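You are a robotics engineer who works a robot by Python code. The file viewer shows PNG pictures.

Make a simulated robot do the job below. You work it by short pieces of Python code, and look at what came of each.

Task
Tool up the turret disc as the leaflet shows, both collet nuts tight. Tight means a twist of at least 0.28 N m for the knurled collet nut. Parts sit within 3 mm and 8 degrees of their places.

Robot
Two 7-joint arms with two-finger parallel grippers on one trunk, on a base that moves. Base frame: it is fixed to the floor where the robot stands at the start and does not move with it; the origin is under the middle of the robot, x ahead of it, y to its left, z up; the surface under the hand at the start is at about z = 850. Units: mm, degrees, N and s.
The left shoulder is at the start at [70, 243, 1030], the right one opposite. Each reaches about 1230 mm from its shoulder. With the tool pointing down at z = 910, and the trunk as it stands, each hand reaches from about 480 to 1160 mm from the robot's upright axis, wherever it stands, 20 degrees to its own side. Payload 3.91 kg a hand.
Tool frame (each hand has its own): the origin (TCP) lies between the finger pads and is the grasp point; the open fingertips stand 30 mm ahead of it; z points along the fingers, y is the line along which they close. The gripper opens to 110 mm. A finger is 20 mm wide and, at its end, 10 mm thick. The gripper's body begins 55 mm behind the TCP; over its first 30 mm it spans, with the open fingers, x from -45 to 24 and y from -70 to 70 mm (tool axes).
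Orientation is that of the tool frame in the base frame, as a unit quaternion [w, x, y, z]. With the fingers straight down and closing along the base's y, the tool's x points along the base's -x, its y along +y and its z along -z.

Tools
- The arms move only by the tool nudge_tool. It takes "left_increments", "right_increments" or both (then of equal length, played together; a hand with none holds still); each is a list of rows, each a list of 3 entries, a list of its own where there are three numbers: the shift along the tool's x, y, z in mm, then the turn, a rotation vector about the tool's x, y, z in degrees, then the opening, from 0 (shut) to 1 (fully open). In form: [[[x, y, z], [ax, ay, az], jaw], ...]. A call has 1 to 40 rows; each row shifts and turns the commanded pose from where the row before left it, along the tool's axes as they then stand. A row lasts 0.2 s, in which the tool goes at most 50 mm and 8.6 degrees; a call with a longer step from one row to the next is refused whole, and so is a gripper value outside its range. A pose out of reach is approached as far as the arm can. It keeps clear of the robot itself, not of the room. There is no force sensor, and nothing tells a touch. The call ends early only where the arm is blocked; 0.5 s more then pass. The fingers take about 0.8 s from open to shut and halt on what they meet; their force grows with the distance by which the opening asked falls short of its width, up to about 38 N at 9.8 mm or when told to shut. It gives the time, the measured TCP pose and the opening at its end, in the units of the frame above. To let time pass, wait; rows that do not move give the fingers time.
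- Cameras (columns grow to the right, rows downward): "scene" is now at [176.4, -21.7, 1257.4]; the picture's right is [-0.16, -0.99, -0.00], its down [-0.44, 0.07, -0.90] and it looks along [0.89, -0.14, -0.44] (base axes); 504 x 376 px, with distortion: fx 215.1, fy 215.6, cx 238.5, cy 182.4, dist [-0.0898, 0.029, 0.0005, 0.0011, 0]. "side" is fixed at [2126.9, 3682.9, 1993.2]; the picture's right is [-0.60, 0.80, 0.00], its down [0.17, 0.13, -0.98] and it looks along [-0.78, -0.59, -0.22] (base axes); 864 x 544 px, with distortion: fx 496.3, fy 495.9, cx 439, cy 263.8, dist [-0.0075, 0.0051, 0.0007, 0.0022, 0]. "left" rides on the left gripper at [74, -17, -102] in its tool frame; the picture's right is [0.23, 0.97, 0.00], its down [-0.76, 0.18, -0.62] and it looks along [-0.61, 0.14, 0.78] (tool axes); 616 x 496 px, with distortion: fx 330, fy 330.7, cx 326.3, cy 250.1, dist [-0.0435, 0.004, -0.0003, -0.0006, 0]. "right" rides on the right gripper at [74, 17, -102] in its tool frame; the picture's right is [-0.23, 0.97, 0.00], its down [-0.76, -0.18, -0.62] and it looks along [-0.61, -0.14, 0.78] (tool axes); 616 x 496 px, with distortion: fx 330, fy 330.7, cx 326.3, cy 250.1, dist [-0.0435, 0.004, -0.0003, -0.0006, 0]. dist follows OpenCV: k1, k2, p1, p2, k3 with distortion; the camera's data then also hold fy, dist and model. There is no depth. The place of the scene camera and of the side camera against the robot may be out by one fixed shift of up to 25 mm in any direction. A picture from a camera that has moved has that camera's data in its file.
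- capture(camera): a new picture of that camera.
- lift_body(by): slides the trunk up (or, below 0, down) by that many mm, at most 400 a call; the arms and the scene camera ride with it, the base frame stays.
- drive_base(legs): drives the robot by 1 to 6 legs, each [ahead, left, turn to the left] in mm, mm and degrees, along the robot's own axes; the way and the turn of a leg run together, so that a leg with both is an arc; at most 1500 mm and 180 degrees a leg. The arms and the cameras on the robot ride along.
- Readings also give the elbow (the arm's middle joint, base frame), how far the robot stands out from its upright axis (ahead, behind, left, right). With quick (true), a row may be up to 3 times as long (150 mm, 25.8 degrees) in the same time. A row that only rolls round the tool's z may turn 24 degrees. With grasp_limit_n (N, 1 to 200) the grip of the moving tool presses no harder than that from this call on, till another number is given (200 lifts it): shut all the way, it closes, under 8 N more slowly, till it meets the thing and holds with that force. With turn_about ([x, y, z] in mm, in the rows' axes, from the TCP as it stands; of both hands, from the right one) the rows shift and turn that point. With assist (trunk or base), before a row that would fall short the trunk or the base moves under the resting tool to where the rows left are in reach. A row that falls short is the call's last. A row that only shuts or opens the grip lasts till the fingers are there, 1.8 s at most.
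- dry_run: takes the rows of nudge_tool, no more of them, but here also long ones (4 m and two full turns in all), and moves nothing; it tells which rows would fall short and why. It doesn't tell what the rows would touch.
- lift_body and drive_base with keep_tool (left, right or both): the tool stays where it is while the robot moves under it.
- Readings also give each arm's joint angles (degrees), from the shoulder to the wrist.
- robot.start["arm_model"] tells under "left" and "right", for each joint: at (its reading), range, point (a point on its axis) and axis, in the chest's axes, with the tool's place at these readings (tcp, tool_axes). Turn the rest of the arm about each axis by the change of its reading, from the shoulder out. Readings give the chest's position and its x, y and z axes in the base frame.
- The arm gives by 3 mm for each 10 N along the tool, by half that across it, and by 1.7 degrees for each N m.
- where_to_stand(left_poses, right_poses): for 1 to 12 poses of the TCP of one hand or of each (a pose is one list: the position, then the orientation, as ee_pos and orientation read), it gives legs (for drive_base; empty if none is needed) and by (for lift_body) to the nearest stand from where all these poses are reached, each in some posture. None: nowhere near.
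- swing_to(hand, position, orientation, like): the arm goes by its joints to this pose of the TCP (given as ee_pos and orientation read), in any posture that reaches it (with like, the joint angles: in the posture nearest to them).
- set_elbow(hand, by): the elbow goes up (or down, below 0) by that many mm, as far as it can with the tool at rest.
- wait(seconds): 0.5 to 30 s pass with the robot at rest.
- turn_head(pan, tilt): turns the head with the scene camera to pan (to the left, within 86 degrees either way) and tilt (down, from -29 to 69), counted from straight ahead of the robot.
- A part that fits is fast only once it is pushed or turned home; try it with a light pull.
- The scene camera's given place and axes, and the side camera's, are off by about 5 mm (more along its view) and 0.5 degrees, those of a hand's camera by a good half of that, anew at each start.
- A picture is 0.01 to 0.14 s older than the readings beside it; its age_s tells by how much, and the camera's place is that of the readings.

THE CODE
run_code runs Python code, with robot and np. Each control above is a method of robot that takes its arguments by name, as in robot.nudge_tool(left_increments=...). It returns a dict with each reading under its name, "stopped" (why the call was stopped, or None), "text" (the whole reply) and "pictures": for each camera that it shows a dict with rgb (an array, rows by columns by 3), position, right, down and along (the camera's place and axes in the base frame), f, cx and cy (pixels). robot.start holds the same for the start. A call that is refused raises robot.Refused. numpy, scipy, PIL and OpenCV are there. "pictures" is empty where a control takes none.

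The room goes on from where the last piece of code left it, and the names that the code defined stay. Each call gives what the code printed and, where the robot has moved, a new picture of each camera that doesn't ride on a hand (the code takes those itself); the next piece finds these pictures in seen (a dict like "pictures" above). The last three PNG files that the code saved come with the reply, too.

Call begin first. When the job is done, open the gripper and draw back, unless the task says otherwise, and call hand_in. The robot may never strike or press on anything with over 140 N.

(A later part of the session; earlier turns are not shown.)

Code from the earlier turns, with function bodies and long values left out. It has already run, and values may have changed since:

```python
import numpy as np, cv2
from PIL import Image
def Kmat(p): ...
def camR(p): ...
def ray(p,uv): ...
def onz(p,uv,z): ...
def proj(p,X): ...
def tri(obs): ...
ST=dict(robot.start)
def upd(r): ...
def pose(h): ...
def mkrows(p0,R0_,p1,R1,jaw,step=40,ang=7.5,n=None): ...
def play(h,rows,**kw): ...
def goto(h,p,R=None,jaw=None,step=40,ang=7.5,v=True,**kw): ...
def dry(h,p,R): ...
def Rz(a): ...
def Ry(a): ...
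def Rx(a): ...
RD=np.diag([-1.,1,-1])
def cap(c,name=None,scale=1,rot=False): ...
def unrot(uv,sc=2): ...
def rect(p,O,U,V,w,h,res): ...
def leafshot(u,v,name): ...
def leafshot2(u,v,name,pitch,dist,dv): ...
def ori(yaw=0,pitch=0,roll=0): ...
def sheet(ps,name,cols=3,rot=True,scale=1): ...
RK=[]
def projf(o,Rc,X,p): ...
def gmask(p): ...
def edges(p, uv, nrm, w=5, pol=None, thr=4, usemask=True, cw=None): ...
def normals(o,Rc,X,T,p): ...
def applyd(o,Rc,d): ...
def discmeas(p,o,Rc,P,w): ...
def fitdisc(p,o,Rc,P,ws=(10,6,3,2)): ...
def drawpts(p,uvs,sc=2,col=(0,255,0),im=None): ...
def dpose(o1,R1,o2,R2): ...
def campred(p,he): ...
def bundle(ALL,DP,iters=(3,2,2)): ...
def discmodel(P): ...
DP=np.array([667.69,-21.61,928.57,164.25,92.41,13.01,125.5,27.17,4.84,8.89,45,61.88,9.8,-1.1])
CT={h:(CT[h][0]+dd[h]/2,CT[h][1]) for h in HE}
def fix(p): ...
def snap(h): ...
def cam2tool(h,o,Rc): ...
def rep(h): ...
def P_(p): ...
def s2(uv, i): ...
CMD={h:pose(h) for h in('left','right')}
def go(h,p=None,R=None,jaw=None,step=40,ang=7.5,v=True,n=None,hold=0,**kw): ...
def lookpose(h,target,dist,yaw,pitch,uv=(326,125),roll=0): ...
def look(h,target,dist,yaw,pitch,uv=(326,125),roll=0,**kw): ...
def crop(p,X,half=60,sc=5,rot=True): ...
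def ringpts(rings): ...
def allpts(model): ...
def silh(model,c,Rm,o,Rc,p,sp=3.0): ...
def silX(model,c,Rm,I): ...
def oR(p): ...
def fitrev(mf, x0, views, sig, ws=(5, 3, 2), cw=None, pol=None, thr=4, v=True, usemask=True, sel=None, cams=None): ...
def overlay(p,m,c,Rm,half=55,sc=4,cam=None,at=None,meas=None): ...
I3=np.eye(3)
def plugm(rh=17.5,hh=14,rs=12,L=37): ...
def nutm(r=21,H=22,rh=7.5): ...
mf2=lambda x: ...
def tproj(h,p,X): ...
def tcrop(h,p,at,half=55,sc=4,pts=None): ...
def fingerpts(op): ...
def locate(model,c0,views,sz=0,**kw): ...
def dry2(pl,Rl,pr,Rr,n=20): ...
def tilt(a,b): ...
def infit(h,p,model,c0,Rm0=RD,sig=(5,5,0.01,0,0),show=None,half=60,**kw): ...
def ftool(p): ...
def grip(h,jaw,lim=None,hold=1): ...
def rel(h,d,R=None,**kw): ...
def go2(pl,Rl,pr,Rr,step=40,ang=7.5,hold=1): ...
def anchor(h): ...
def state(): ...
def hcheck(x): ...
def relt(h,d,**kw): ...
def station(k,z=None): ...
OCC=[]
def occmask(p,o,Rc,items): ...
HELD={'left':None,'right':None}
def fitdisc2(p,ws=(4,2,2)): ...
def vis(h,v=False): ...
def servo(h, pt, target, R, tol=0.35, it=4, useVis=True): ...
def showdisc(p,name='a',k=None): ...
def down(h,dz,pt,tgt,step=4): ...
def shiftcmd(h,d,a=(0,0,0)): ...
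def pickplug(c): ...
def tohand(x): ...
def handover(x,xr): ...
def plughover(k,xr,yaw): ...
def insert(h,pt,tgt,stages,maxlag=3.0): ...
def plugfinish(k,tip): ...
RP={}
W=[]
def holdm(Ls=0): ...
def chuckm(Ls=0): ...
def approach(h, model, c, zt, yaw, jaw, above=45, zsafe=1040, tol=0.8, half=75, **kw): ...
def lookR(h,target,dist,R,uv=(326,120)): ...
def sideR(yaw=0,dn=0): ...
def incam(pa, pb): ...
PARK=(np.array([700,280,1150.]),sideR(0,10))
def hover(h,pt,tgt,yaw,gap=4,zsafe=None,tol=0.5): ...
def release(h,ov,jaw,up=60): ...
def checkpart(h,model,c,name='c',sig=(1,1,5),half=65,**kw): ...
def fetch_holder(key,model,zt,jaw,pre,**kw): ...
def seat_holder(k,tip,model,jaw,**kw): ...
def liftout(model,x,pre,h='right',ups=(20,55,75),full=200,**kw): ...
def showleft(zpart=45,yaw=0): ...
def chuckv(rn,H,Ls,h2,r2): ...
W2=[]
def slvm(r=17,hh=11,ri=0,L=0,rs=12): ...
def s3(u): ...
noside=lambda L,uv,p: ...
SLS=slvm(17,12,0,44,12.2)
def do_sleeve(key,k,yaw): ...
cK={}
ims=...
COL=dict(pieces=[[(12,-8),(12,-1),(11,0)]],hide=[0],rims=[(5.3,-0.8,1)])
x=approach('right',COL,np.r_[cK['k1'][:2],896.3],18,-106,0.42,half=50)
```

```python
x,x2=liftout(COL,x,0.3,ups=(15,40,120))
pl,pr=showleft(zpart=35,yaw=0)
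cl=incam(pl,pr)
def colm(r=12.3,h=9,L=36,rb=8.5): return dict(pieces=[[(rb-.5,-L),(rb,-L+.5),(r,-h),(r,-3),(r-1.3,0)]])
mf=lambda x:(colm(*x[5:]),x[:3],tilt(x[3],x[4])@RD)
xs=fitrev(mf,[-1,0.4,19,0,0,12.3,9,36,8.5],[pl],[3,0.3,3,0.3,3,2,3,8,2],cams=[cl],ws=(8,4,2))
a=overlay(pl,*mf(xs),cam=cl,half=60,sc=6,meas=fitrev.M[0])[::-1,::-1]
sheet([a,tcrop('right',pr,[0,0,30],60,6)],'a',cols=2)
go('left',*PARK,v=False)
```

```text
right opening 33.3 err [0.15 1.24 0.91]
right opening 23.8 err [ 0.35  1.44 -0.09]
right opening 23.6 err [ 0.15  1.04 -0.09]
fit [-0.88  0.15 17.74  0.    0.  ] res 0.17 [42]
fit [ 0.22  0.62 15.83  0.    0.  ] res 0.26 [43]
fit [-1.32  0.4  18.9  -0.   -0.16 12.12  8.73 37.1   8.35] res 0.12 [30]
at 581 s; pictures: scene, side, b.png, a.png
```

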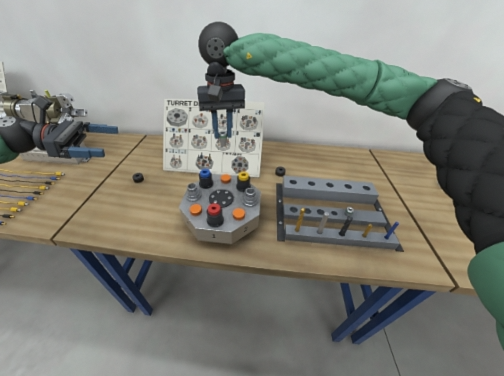

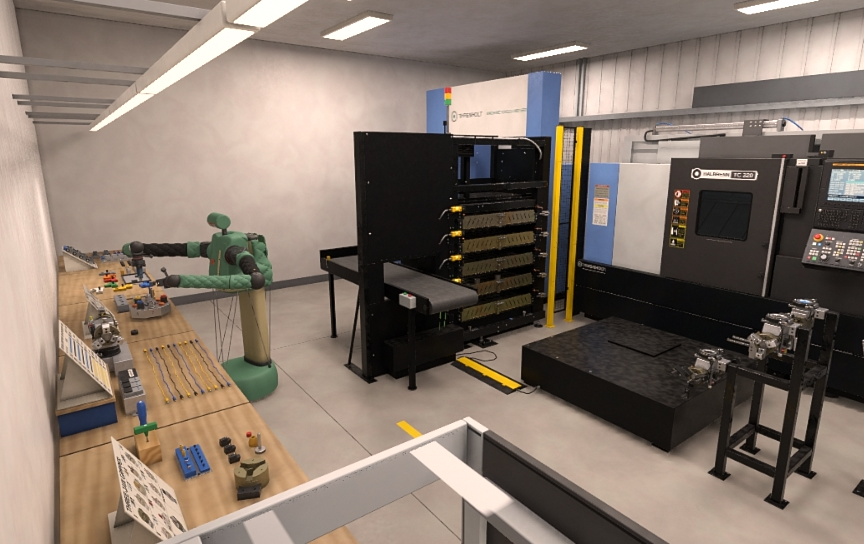

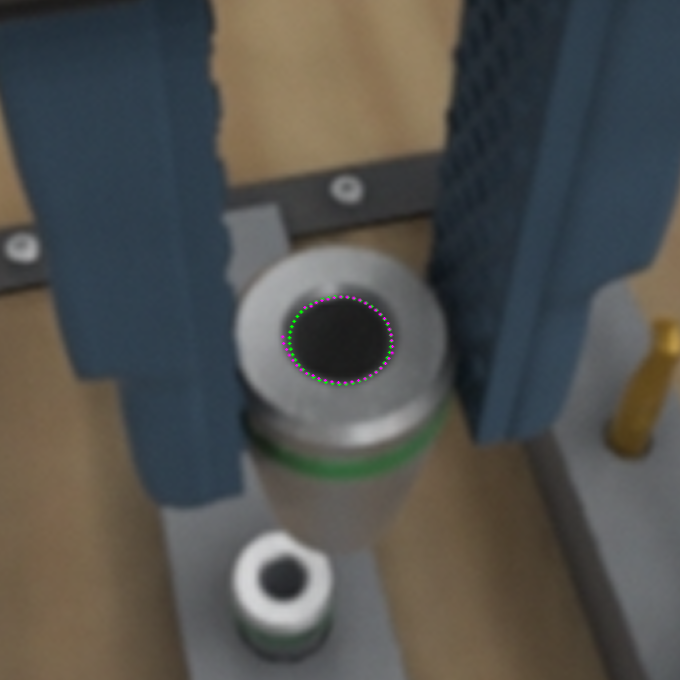

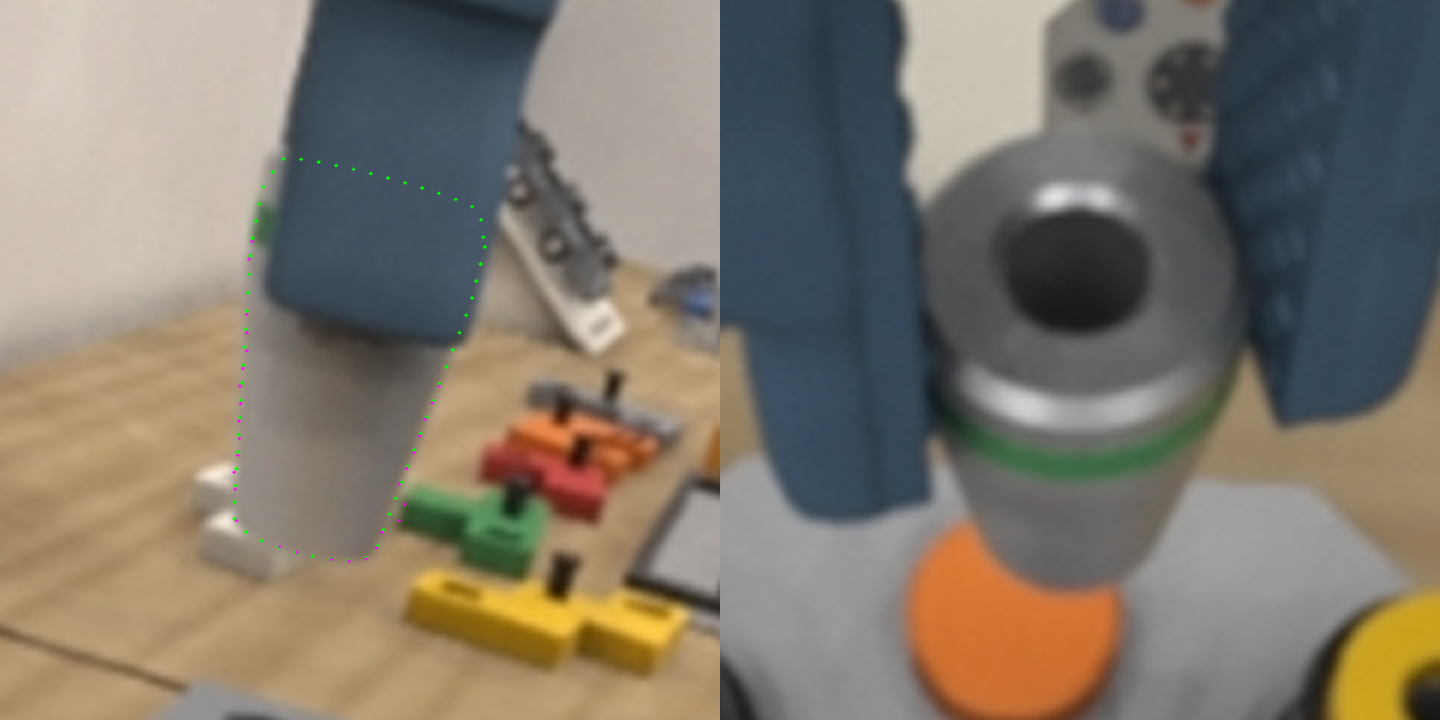

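```python
COLS=colm(12.2,10,38,8.3)
xc=np.array([-1.0,0.3,17.7]);HELD['right']=(COLS,xc,RD);tip=xc+[0,0,38]
tg=station(7,DP[2]+45)+[0.3,-0.2,0]
p=hover('right',tip,tg,-16,tol=0.7)
e,ov,p=insert('right',tip,tg,(8,8,8,4,2,2,2,2,2),maxlag=2.2)
showdisc(p,'b')
```

```text
servo err [0.62 0.95 0.45] [-0.2   0.15 -0.19]
 servo err [-0.27 -0.16 -0.94] [-0.16  0.1  -0.2 ]
L [68.2, 70.5, -66.6, 110.1, -22.5, 54.1, -76.9] [274.4, 741.4, 1155.1] R [87.9, 23.8, -86.2, 106.5, -91.6, 92.9, -81.6] [578.7, -426.3, 1202.0] chest [11.7, 4.9, 1219.6]
down 8 pt-tgt [-0.67  0.7  -3.98] lag [-0.39  0.01  1.19] tilt [ 0.19 -0.13  0.16] 23.6
down 8 pt-tgt [  0.34   0.97 -11.69] lag [0.62 0.29 1.49] tilt [ 0.19 -0.13  0.19] 23.6
down 8 pt-tgt [  0.48   1.1  -19.87] lag [0.75 0.44 1.31] tilt [ 0.16 -0.14  0.19] 23.6
down 4 pt-tgt [  0.5    0.96 -23.83] lag [0.77 0.38 1.34] tilt [ 0.08 -0.15  0.18] 23.6
down 2 pt-tgt [ -0.08   0.77 -25.39] lag [0.18 0.2  1.79] tilt [ 0.07 -0.16  0.19] 23.6
down 2 pt-tgt [  0.06   0.61 -27.19] lag [0.32 0.04 1.99] tilt [ 0.07 -0.14  0.22] 23.6
down 2 pt-tgt [  0.24   0.61 -27.45] lag [0.52 0.06 3.72] tilt [ 0.04 -0.13  0.26] 23.6
down 2 pt-tgt [  0.23   0.61 -27.16] lag [0.43 0.01 6.01] tilt [ 0.09 -0.22  0.26] 23.6
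contact, overtravel 3.9
at 593 s; pictures: scene, side, a.png, b.png
```

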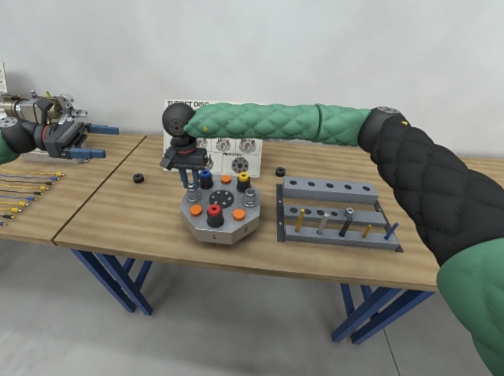

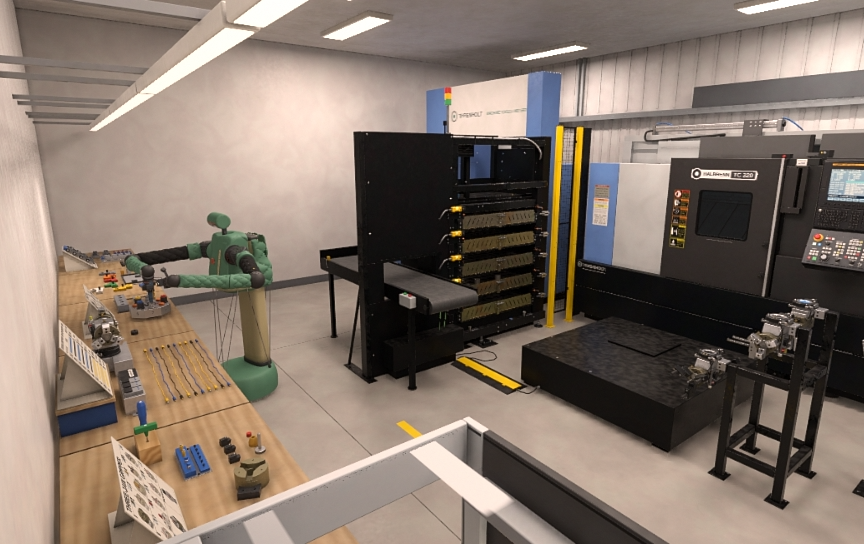

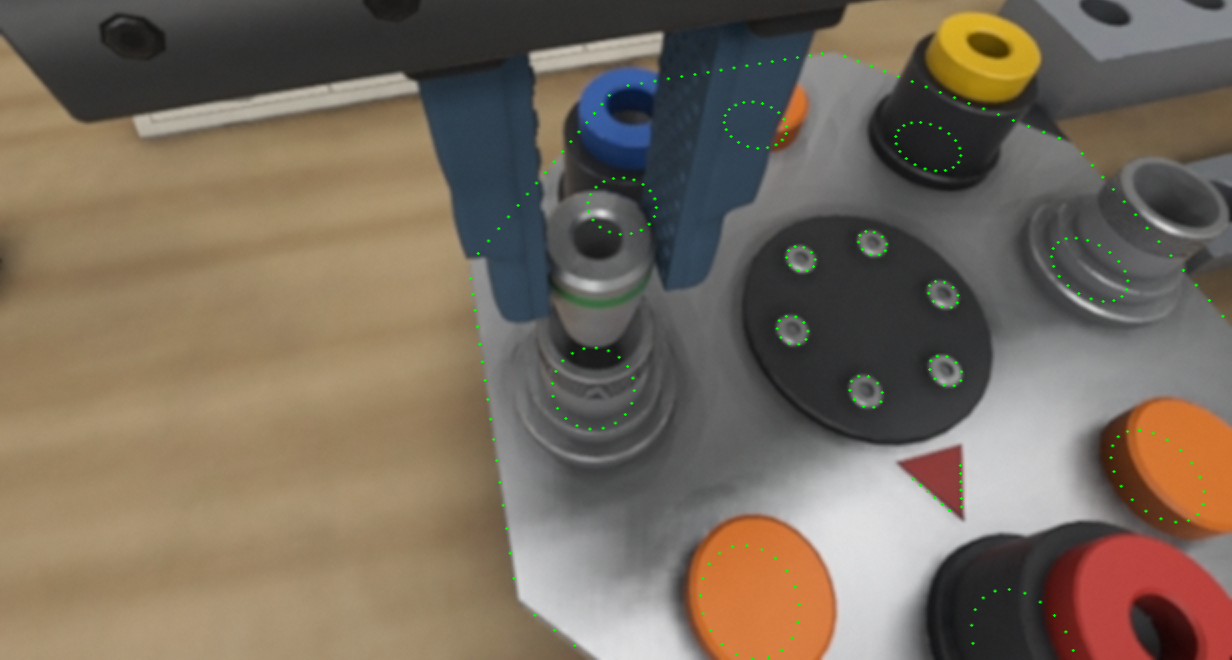

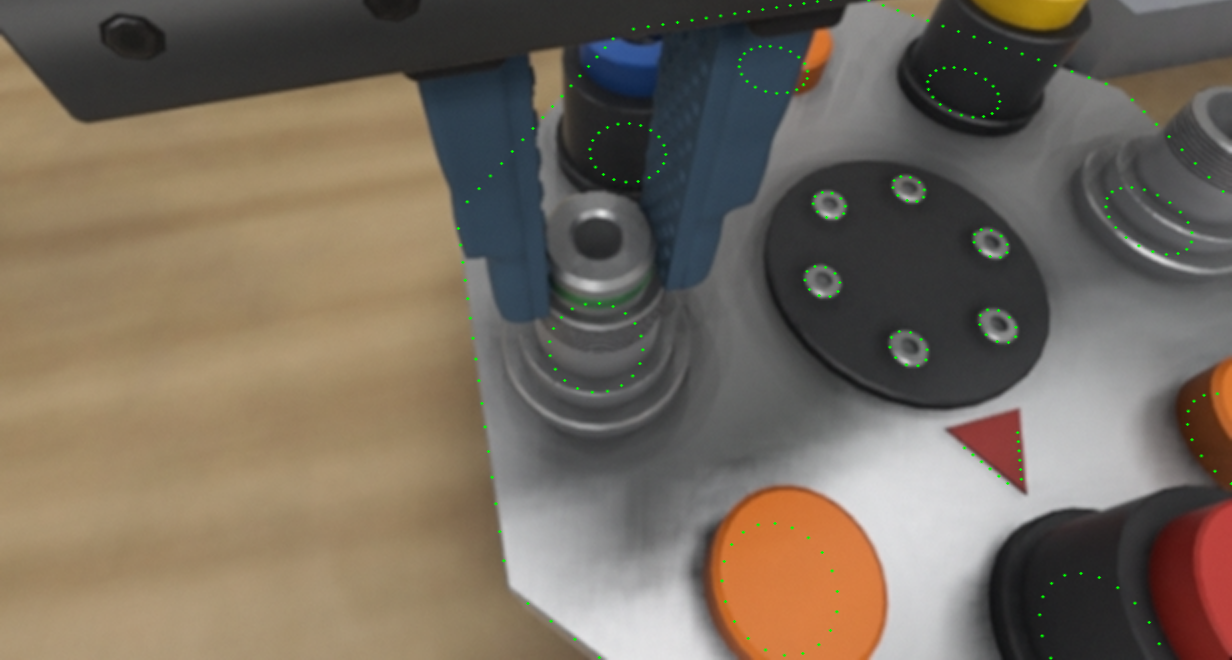

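```python
rel('right',[0,0,4.5],hold=1,v=False)
t,Rt,p0=vis('right')
grip('right',0.36);HELD['right']=None
t1,Rt1,p1=vis('right')
sheet([tcrop('right',p0,[0,0,28],50,6),tcrop('right',p1,[0,0,28],50,6)],'a',cols=2)
for p in(p0,p1):
    x_=fitrev(lambda x:(COL,x[:3],I3),station(7,DP[2]+55.5),[p],[0.3,0.3,5]);print(x_-station(7))
rel('right',[0,0,60],step=15,hold=1,v=False)
OCC.append((COLS,station(7,DP[2]+55),I3))
checkpart('right',COL,station(7,DP[2]+55),sig=(0.3,0.3,5))
```

```text
right opening 39.5 err [-1.02  0.88  2.41]
fit [692.96  67.7  984.4 ] res 0.12 [48]
[ 0.19  0.37 55.83]
fit [692.8   67.68 983.84] res 0.13 [46]
[ 0.02  0.35 55.27]
vis [ 691.38   67.02 1062.49] res 0.22 106 [ 0.76 -0.49  0.3   0.02  0.03  0.02]
fit [692.76  67.8  984.3 ] res 0.14 [24]
offset from place [-0.02  0.47  0.73]
at 596 s; pictures: scene, side, a.png, c.png
```

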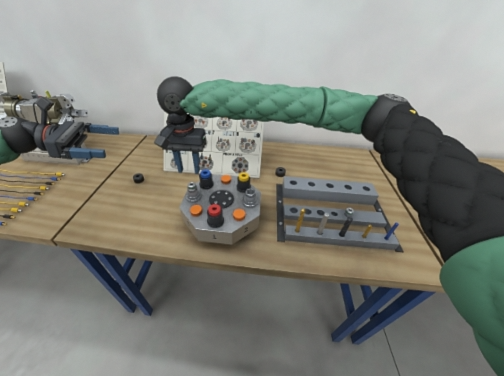

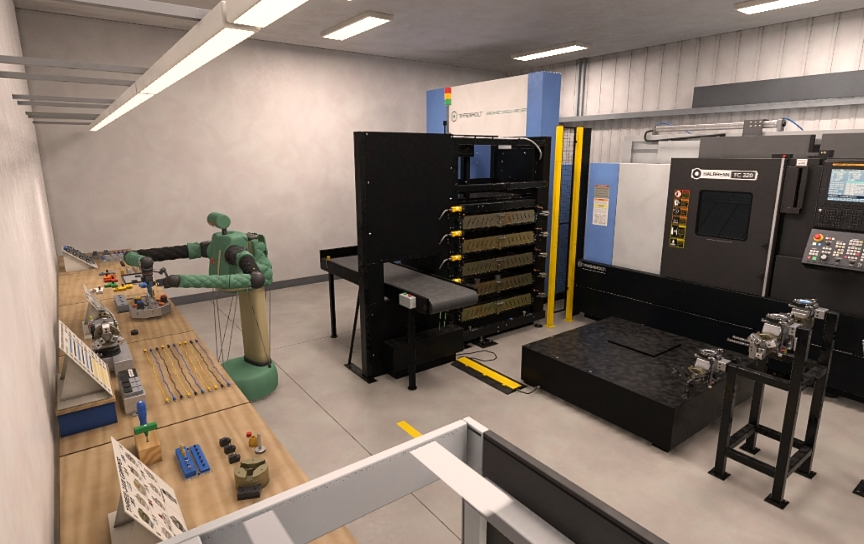

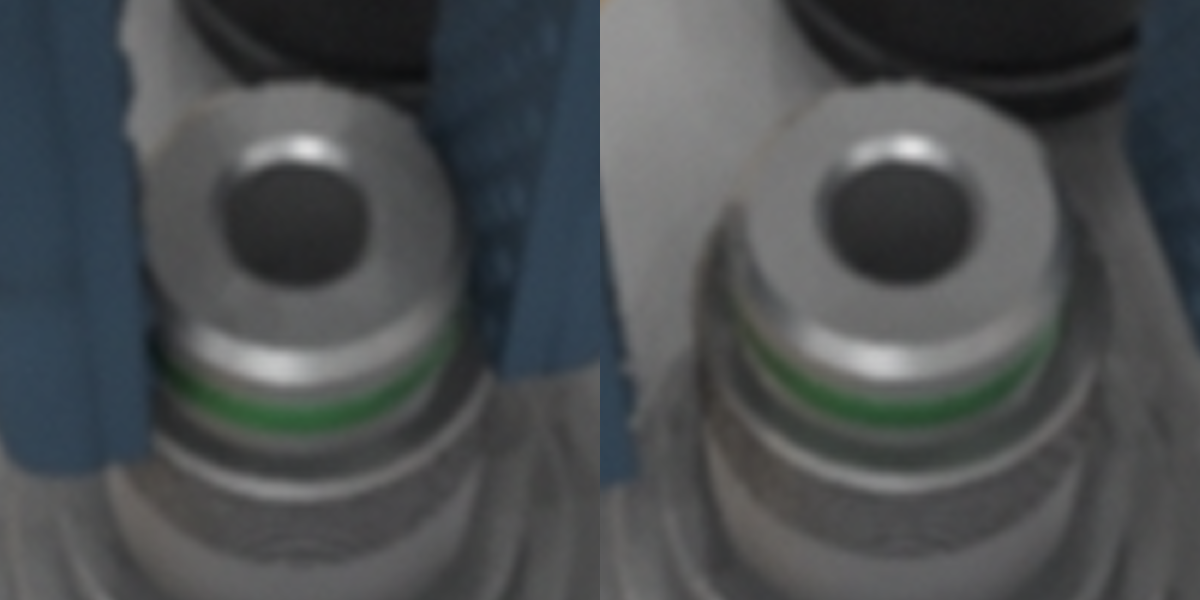

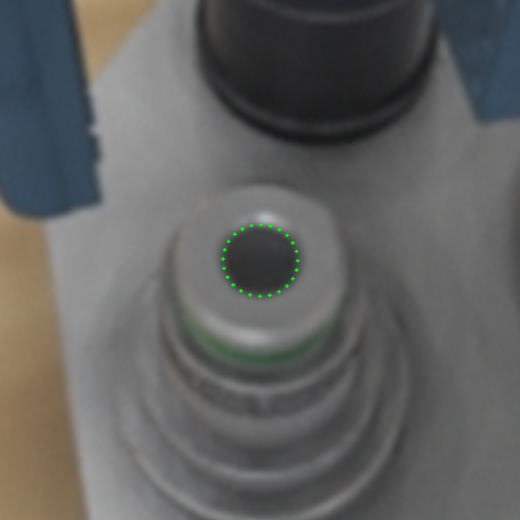

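```python
go('right',np.r_[CMD['right'][0][:2],1085],v=False)
go('right',np.r_[cK['k2'][:2],1085],ori(-106),jaw=0.42,v=False)
x=approach('right',COL,np.r_[cK['k2'][:2],896.3],20,-106,0.42,half=50)
x,x2=liftout(COL,x,0.3,ups=(15,40,130))
assert ST['right_opening']>21
xc=x.copy();HELD['right']=(COLS,xc,RD);tip=xc+[0,0,38]
tg=station(3,DP[2]+45)+[0.1,-0.2,0]
p=hover('right',tip,tg,-16,tol=0.7)
e,ov,p=insert('right',tip,tg,(8,8,8,4,2,2,2,2,2),maxlag=2.2)
showdisc(p,'b')
```

```text
fit [ 1.44 -2.02 64.21  0.    0.  ] res 0.44 [24]
fit [-0.64  0.54 21.85  0.    0.  ] res 0.19 [39]
  part in base [ 584.64 -442.08  896.3 ] tilt [ 0.1  -0.08  0.05]
right opening 33.3 err [ 1.9  -0.69  0.81]
right opening 24.0 err [ 2.1  -0.69  1.01]
right opening 23.5 err [ 2.2  -0.59  1.01]
fit [-0.94  0.03 21.85  0.    0.  ] res 0.13 [21]
fit [ 0.23  0.47 19.74  0.    0.  ] res 0.19 [44]
 servo err [0.91 0.46 0.22] [-0.22  0.18  0.09]
 servo err [-0.39  0.07  0.54] [0.47 0.13 0.05]
 servo err [-0.28 -0.25 -0.22] [-0.12 -0.43  0.05]
 servo err [0.95 0.5  0.57] [-0.01  0.06 -0.44]
 servo err [-0.11  0.37 -0.64] [ 0.01  0.1  -0.4 ]
L [66.6, 70.3, -64.3, 109.9, -23.2, 54.6, -76.0] [275.9, 740.0, 1147.2] R [82.7, 43.4, -79.4, 121.2, -92.2, 97.2, -87.2] [482.9, -587.8, 1170.4] chest [9.7, 3.3, 1215.8]
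down 8 pt-tgt [ 1.07 -0.09 -3.84] lag [ 1.72 -0.55  0.61] tilt [-0.13  0.1   0.21] 23.5
down 8 pt-tgt [  0.22   0.22 -11.87] lag [ 0.79 -0.21  0.57] tilt [-0.16  0.02  0.22] 23.5
down 8 pt-tgt [  0.1   -0.28 -20.63] lag [ 0.7  -0.69 -0.19] tilt [-0.18  0.05  0.21] 23.5
down 4 pt-tgt [  0.23  -0.61 -23.97] lag [ 0.79 -1.    0.47] tilt [-0.19  0.02  0.18] 23.5
down 2 pt-tgt [  0.32  -0.23 -25.18] lag [ 0.94 -0.36  1.26] tilt [-0.45  0.07  0.22] 23.5
down 2 pt-tgt [  0.59  -0.54 -27.36] lag [ 1.21 -0.58  1.08] tilt [-0.53  0.07  0.17] 23.5
down 2 pt-tgt [  0.56  -0.78 -29.25] lag [ 1.27 -0.8   1.19] tilt [-0.55  0.16  0.17] 23.5
down 2 pt-tgt [  0.57  -0.71 -29.45] lag [ 1.2  -0.93  2.99] tilt [-0.36  0.08  0.19] 23.5
down 2 pt-tgt [  0.77  -0.28 -29.82] lag [ 1.35 -0.72  4.62] tilt [-0.15  0.03  0.21] 23.5
contact, overtravel 3.6
at 626 s; pictures: scene, side, a.png, b.png
```

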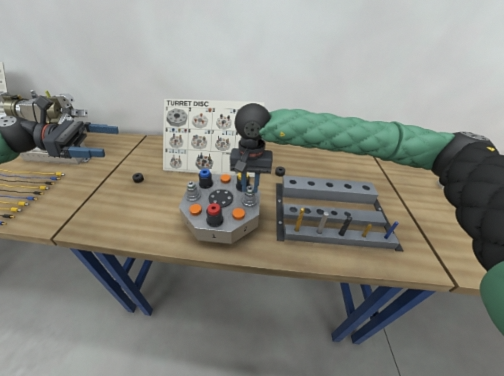

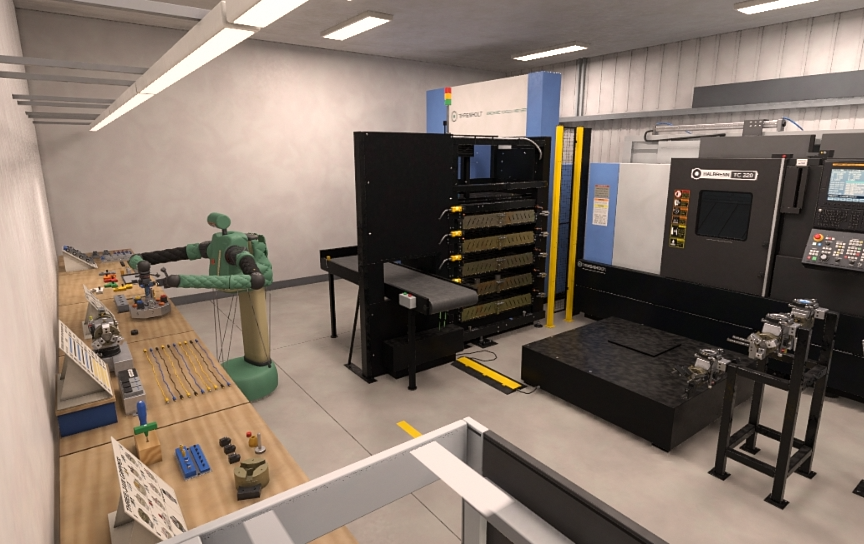

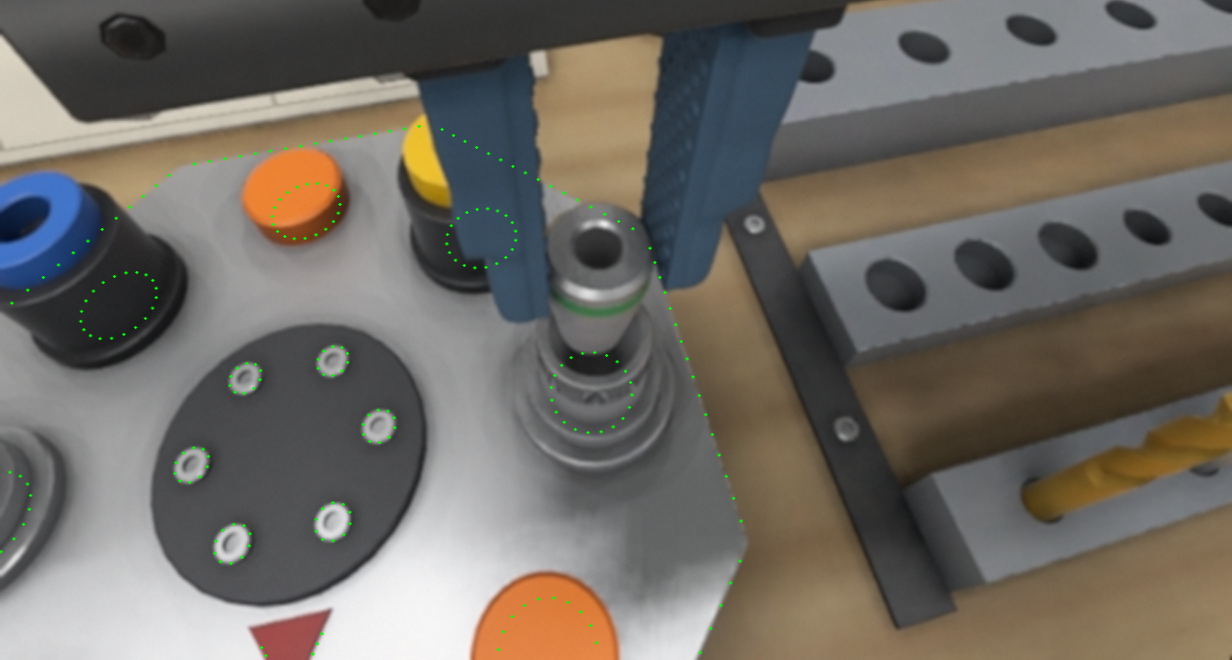

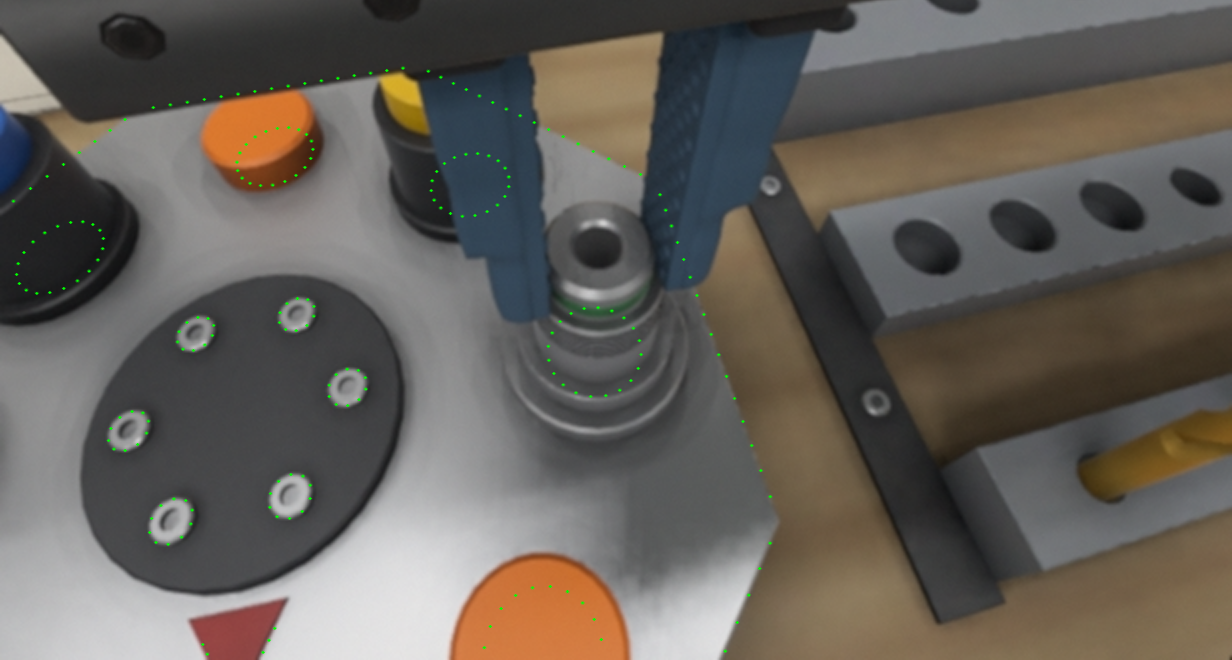

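```python
release('right',ov+0.5,0.36)
OCC.append((COLS,station(3,DP[2]+55),I3))
checkpart('right',COL,station(3,DP[2]+55),sig=(0.3,0.3,5))
go('right',[560,-330,1120],ori(-106),v=False)
def side(target,dist=200,yaw=0,dn=0,uv=(326,100)):
    q,R=lookR('left',target,dist,sideR(yaw,dn),uv);print('left tcp',q)
    go('left',q,R,hold=2,v=False);p=snap('left');e=fitdisc2(p);print('disc fit',e);return p
q,R=lookR('left',station(7,980),230,sideR(0,12),(326,100));print(q)
q,R=lookR('left',station(3,980),420,sideR(10,12),(326,100));print(q)
```

```text
right opening 39.6 err [ 0.67 -0.04  0.25]
vis [ 641.77 -110.04 1063.17] res 0.19 102 [ 0.04 -0.15  0.72 -0.01 -0.    0.  ]
fit [ 642.65 -109.96  983.66] res 0.13 [24]
offset from place [0.05 0.59 0.09]
[687.23 185.17 985.6 ]
[ 597.59  174.05 1069.28]
at 632 s; pictures: scene, side, c.png
```

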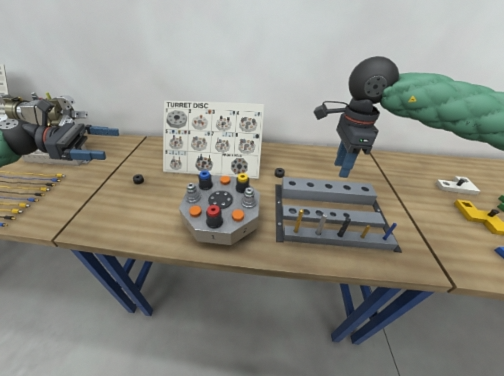

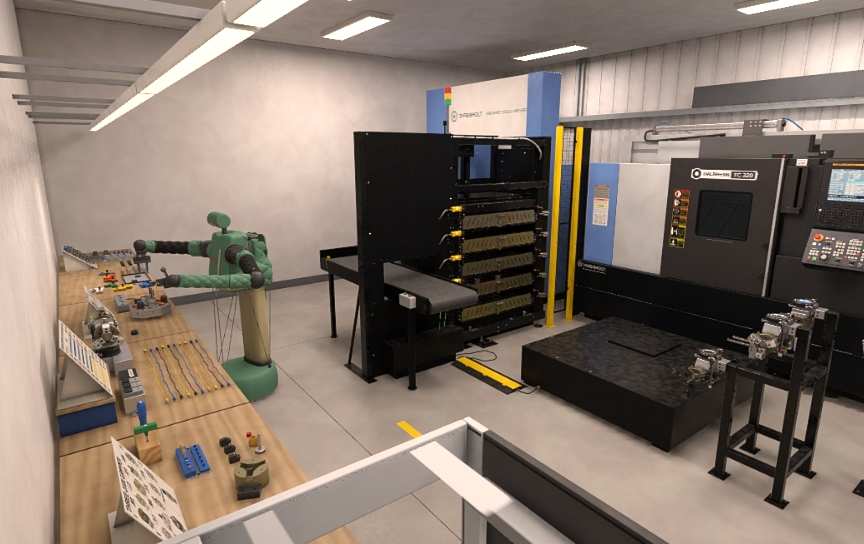

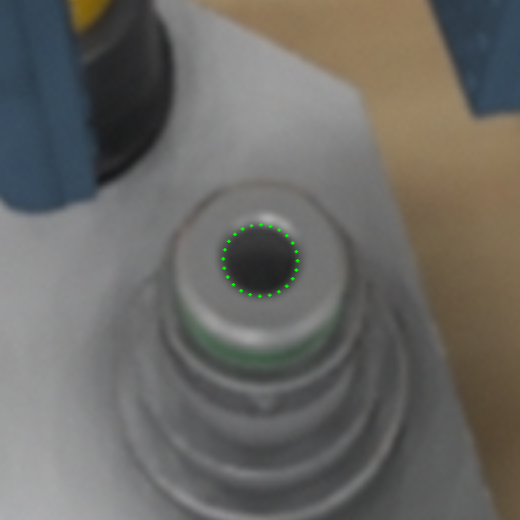

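```python
def toolm(r=5,L=69,tip=3,rt=2): return dict(pieces=[[(r,-L),(r,-tip),(rt,0)]])
vs=[RK[0],RK[2],W[3],W2[3],W2[5]]
mf=lambda x:(toolm(x[5],68,x[6]),x[:3],tilt(x[3],x[4]))
xt=fitrev(mf,[467.8,-502.5,952,0,0,5,3],vs,[3,3,3,2,2,1,2],cw=[0.7,0,-0.7],usemask=False,sel=lambda L,uv,p:L[:,2]>-64)
sheet([overlay(p,*mf(xt),meas=m,half=60,sc=3) for p,m in zip(vs,fitrev.M)],'b',cols=5)
print(robot.dry_run(right_increments=mkrows(*CMD['right'],[468,-502,1050],ori(-106),0.3)+[[[0,0,48],[0,0,0],0.3]]*2)['text'])
```

```text
fit [ 468.38 -502.67  953.42    0.51   -0.07    4.17    1.5 ] res 0.52 [29, 42, 45, 44, 31]
every row is in reach
at 632 s; pictures: scene, side, b.png
```

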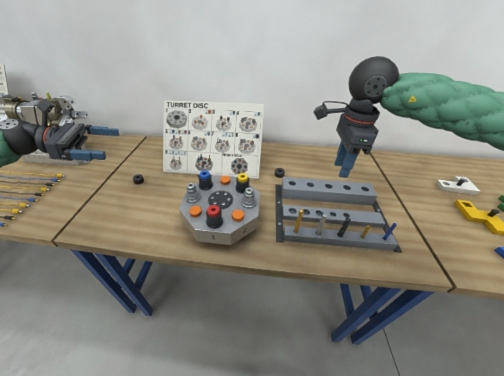

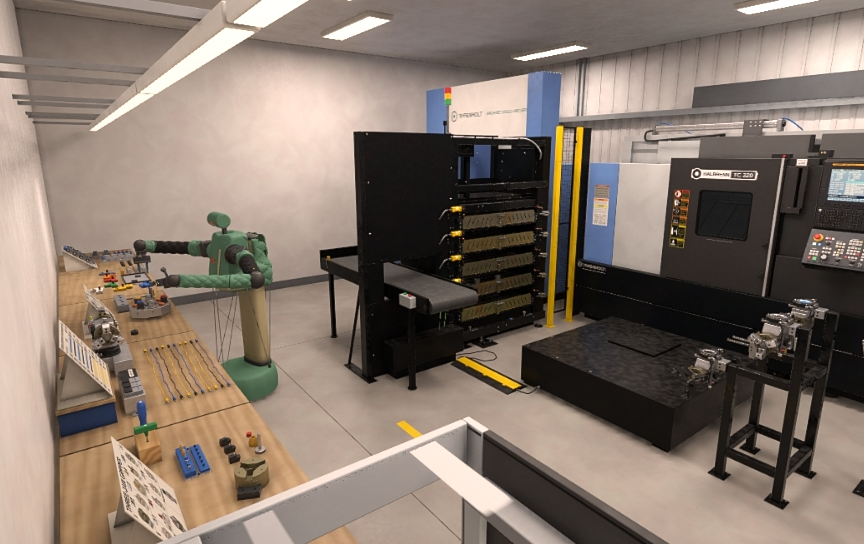

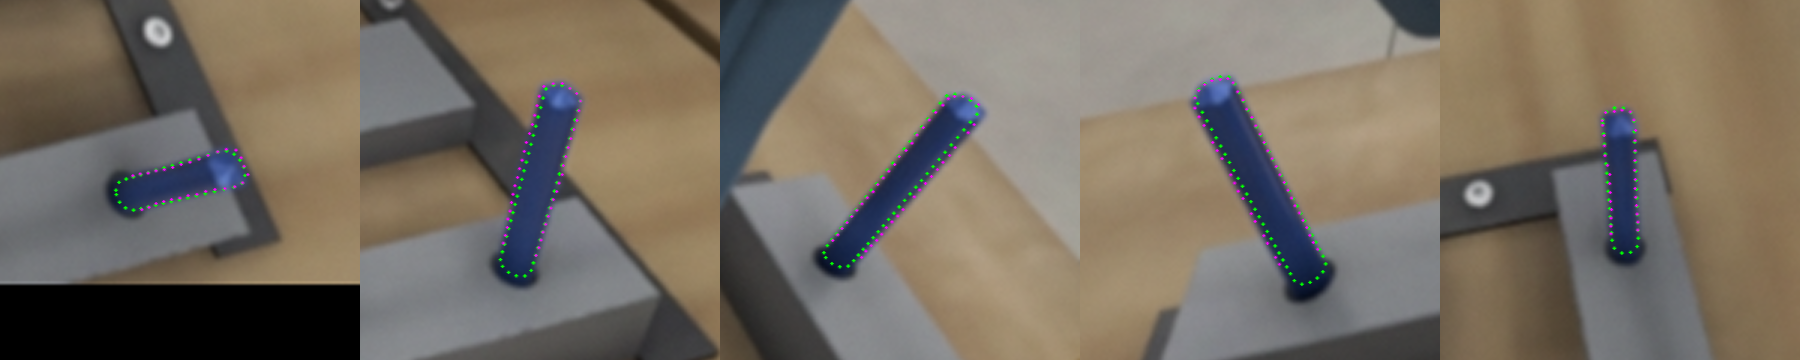

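```python
TAP=toolm(4.5,68,2.5,1.5)
kwT=dict(cw=[0.7,0,-0.7],usemask=False,sel=lambda L,uv,p:L[:,2]>-64)
x=approach('right',TAP,[468.3,-502.6,953],3,-106,0.33,half=60,tol=0.7,**kwT);state()
```

```text
fit [ 0.08  0.4  48.06  0.    0.  ] res 0.42 [38]
fit [ 0.08 -0.42  2.94  0.    0.  ] res 0.4 [43]
  part in base [ 467.55 -503.12  953.  ] tilt [ 0.08 -0.02  0.16]
L [67.3, 70.1, -65.0, 109.4, -22.9, 54.8, -76.0] [275.3, 739.8, 1142.9] R [69.5, 96.0, -79.5, 134.2, -95.6, 81.1, -35.3] [54.7, -784.4, 1225.4] chest [6.7, -0.9, 1212.7]
at 637 s; pictures: scene, side, a.png
```

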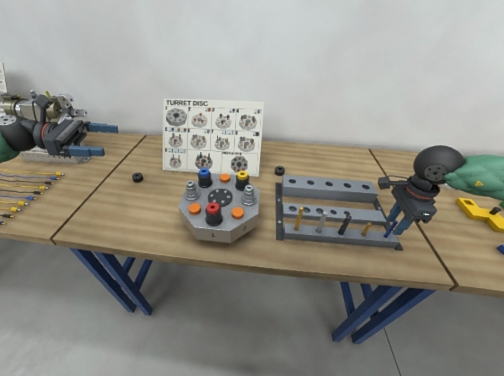

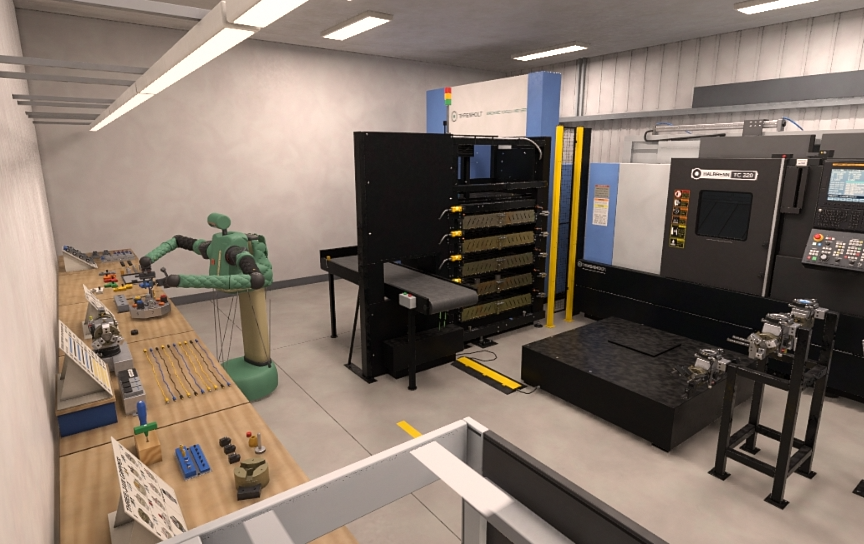

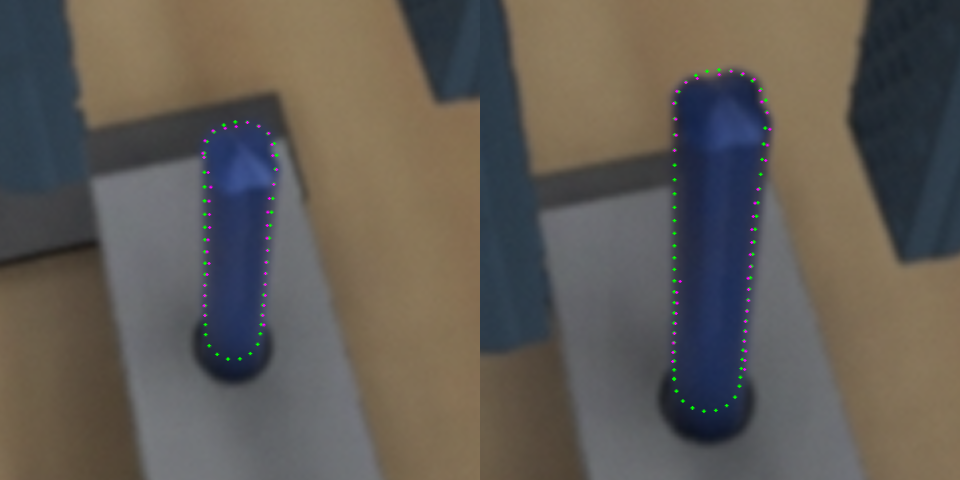

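```python
def liftout2(pre,ups=(15,30,110),h='right',full=200):
    grip(h,pre);grip(h,0,12);grip(h,0,full)
    rel(h,[0,0,ups[0]],step=5,hold=1,v=False);rel(h,[0,0,ups[1]],step=10,hold=1,v=False);rel(h,[0,0,ups[2]],v=False)
def toolside(x0,r,L0,**kw):
    pl,pr=showleft(zpart=55,yaw=0)
    cl=incam(pl,pr)
    mf=lambda x:(dict(pieces=[[(x[6]-.6,-x[5]),(x[6],-x[5]+.6),(x[6],0)]]),x[:3],tilt(x[3],x[4])@RD)
    xs=fitrev(mf,[x0[0],0.35,x0[2],0,0,L0,r],[pl],[3,0,0,0,3,15,2],cams=[cl],ws=(10,6,3,2),sel=lambda L,uv,p:L[:,2]<x0[2]-33,usemask=False,**kw)
    a=overlay(pl,*mf(xs),cam=cl,half=100,sc=4,meas=fitrev.M[0])[::-1,::-1]
    m,c,Rm=mf(xs);b=overlay(pr,m,c,Rm,cam=CT['right'],half=66,sc=6)
    sheet([a,cv2.resize(b,(800,800))],'a',cols=2)
    tip=c+Rm@np.array([0,0,-xs[5]]);print('tip',tip)
    return xs,tip,(m,c,Rm),pl,pr
liftout2(0.17)
xs,tip,held,pl,pr=toolside(x,4.6,95,cw=[0.7,0,-0.7])
```

```text
right opening 18.5 err [ 0.19 -0.67  1.26]
right opening 9.1 err [-0.21 -1.17 -0.44]
right opening 9.1 err [-0.21 -1.17 -0.44]
fit [ 1.46  0.35  2.94  0.    0.07 99.24  4.69] res 0.14 [85]
tip [  1.58   0.35 102.18]
at 650 s; pictures: scene, side, a.png
```

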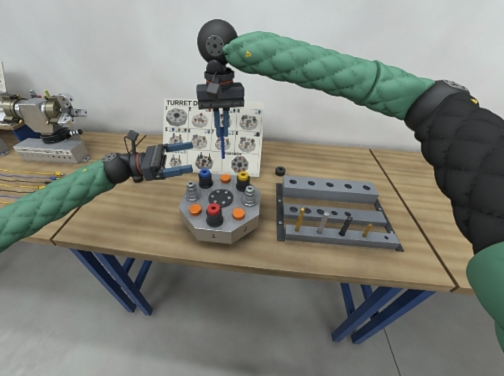

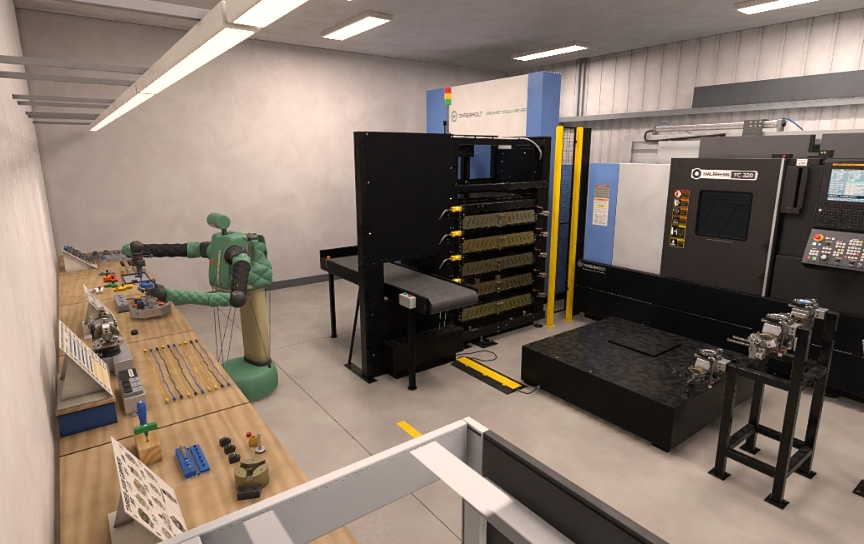

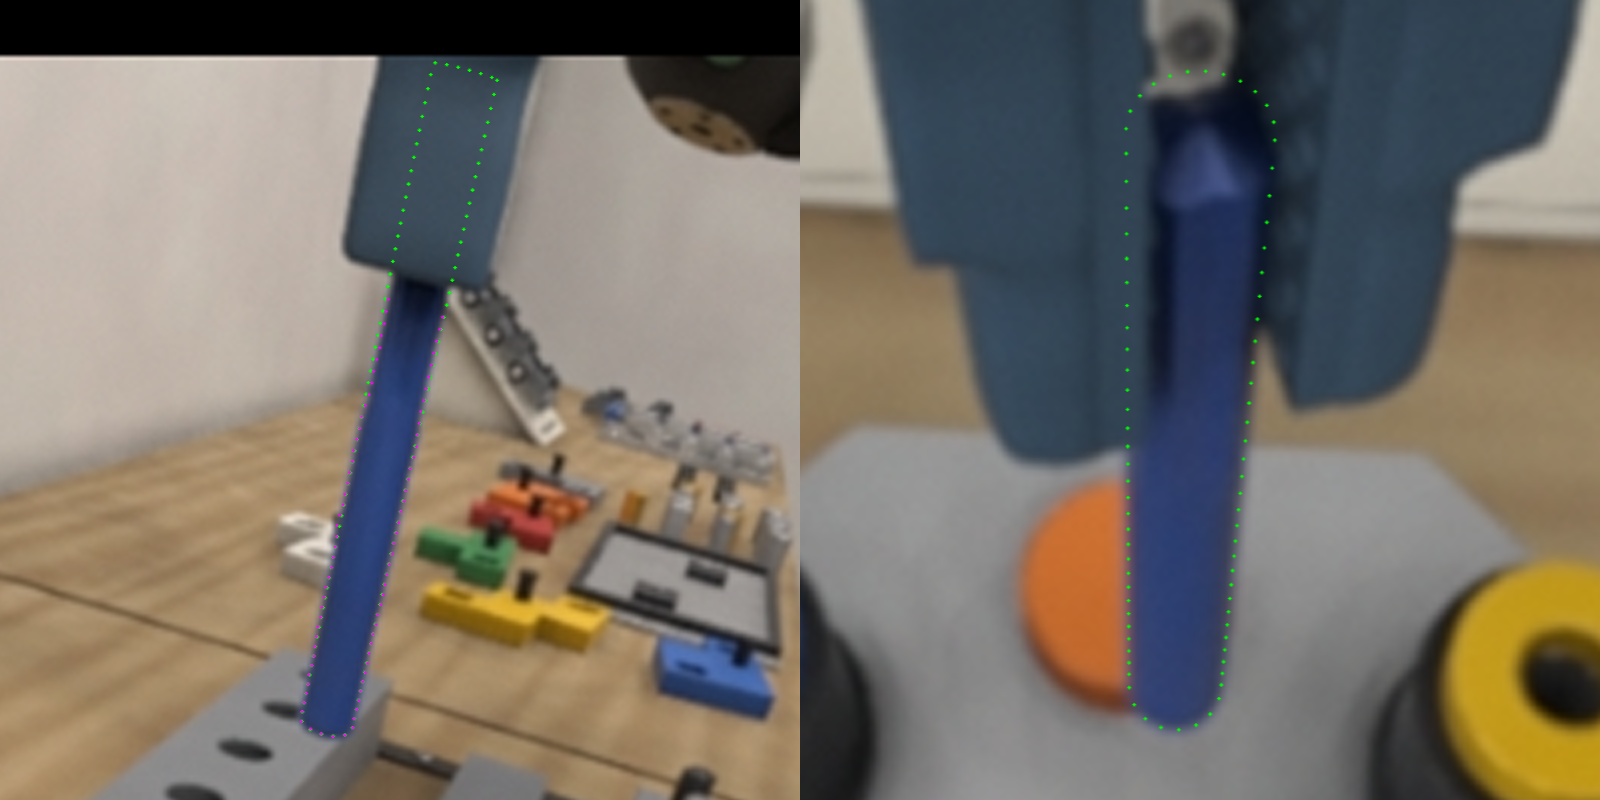

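```python
def refine_tip(pr,held,L,**kw):
    m,c,Rm=held
    mf=lambda x:(m,c+np.array([x[0],x[1],-0.7]),Rm)
    d=fitrev(mf,[0,0],[pr],[1,1],cams=[CT['right']],ws=(3,2),sel=lambda Lc,uv,p:Lc[:,2]<-L+25,usemask=False,**kw)
    return np.array([d[0],d[1],-0.7])
d=refine_tip(pr,held,xs[5],cw=[0.7,0,-0.7])
tip=tip+d*[0.7,1,1];print(tip)
HELD['right']=held
WATCH7=lookR('left',station(7,990),270,sideR(0,15),(326,100));print(WATCH7[0])
go('left',*PARK,v=False)
def bore(model,c,tip,yaw,gap=34,**kw):
    R=ori(yaw);q=c+[0,0,gap]-R@tip
    go('right',[q[0],q[1],max(q[2],CMD['right'][0][2])],R,v=False);go('right',q,R,hold=2,v=False)
    t,Rt,p=vis('right',True)
    mf=lambda x:(model,x[:3],I3)
    x_=fitrev(mf,c,[p],[1,1,0],ws=(3,2),**kw);print('bore offset',x_-c)
    Image.fromarray(overlay(p,*mf(x_),half=45,sc=6,meas=fitrev.M[0])).save('c.png');return x_
tg=bore(COL,station(7,984.1),tip,0)
def hover2(tip,tg,yaw,gap=3,tol=0.45):
    R=ori(yaw)
    t,Rt,p=vis('right');rel('right',tg+[0,0,gap+6]-(t+Rt@tip),step=10,hold=2,v=False)
    t,Rt,p=vis('right');rel('right',tg+[0,0,gap]-(t+Rt@tip),step=4,hold=2,v=False)
    return servo('right',tip,tg+[0,0,gap],R,tol=tol,it=5)
go('left',*WATCH7,hold=1);state()
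p=hover2(tip,tg,0)
def twoview(tg,name='a',half=45):
    pl=snap('left');fitdisc2(pl);t,Rt,p=vis('right')
    sheet([crop(pl,tg,half,8,rot=False),crop(p,tg,half,8)],name,cols=2);return pl,p
twoview(tg);
```

```text
fit [0.01 0.25] res 0.07 [23]
[  1.59   0.6  101.48]
[ 689.47  219.59 1021.23]
vis [ 692.31   66.18 1122.18] res 0.19 121 [ 0.2  -0.12  0.3  -0.    0.01  0.01]
fit [692.7   67.94 984.1 ] res 0.2 [16]
bore offset [-0.07  0.61  0.  ]
left at [ 691.1  222.8 1023.1] err [1.63 3.21 1.87] ang [ 0.11 -0.41  0.  ] open 109.4
L [61.4, 66.0, -70.3, 111.8, -32.1, 47.0, -79.2] [295.2, 722.7, 1107.5] R [91.2, 23.1, -80.1, 105.4, -86.6, 99.4, -97.3] [581.4, -420.0, 1233.3] chest [11.6, 4.6, 1215.7]
 servo err [-0.45  0.23 -0.14] [-0.04 -0.11  0.05]
 servo err [-0.45  0.17 -0.34] [-0.04 -0.11  0.04]
 servo err [-0.45  0.19 -0.31] [-0.04 -0.11  0.04]
 servo err [ 0.8  -0.92 -0.37] [-0.08 -0.16  0.04]
 servo err [-0.22 -0.78  0.67] [-0.11 -0.16 -0.04]
 servo err [-0.05 -0.02  0.  ] [-0.07 -0.16  0.03]
at 661 s; pictures: scene, side, c.png, a.png
```

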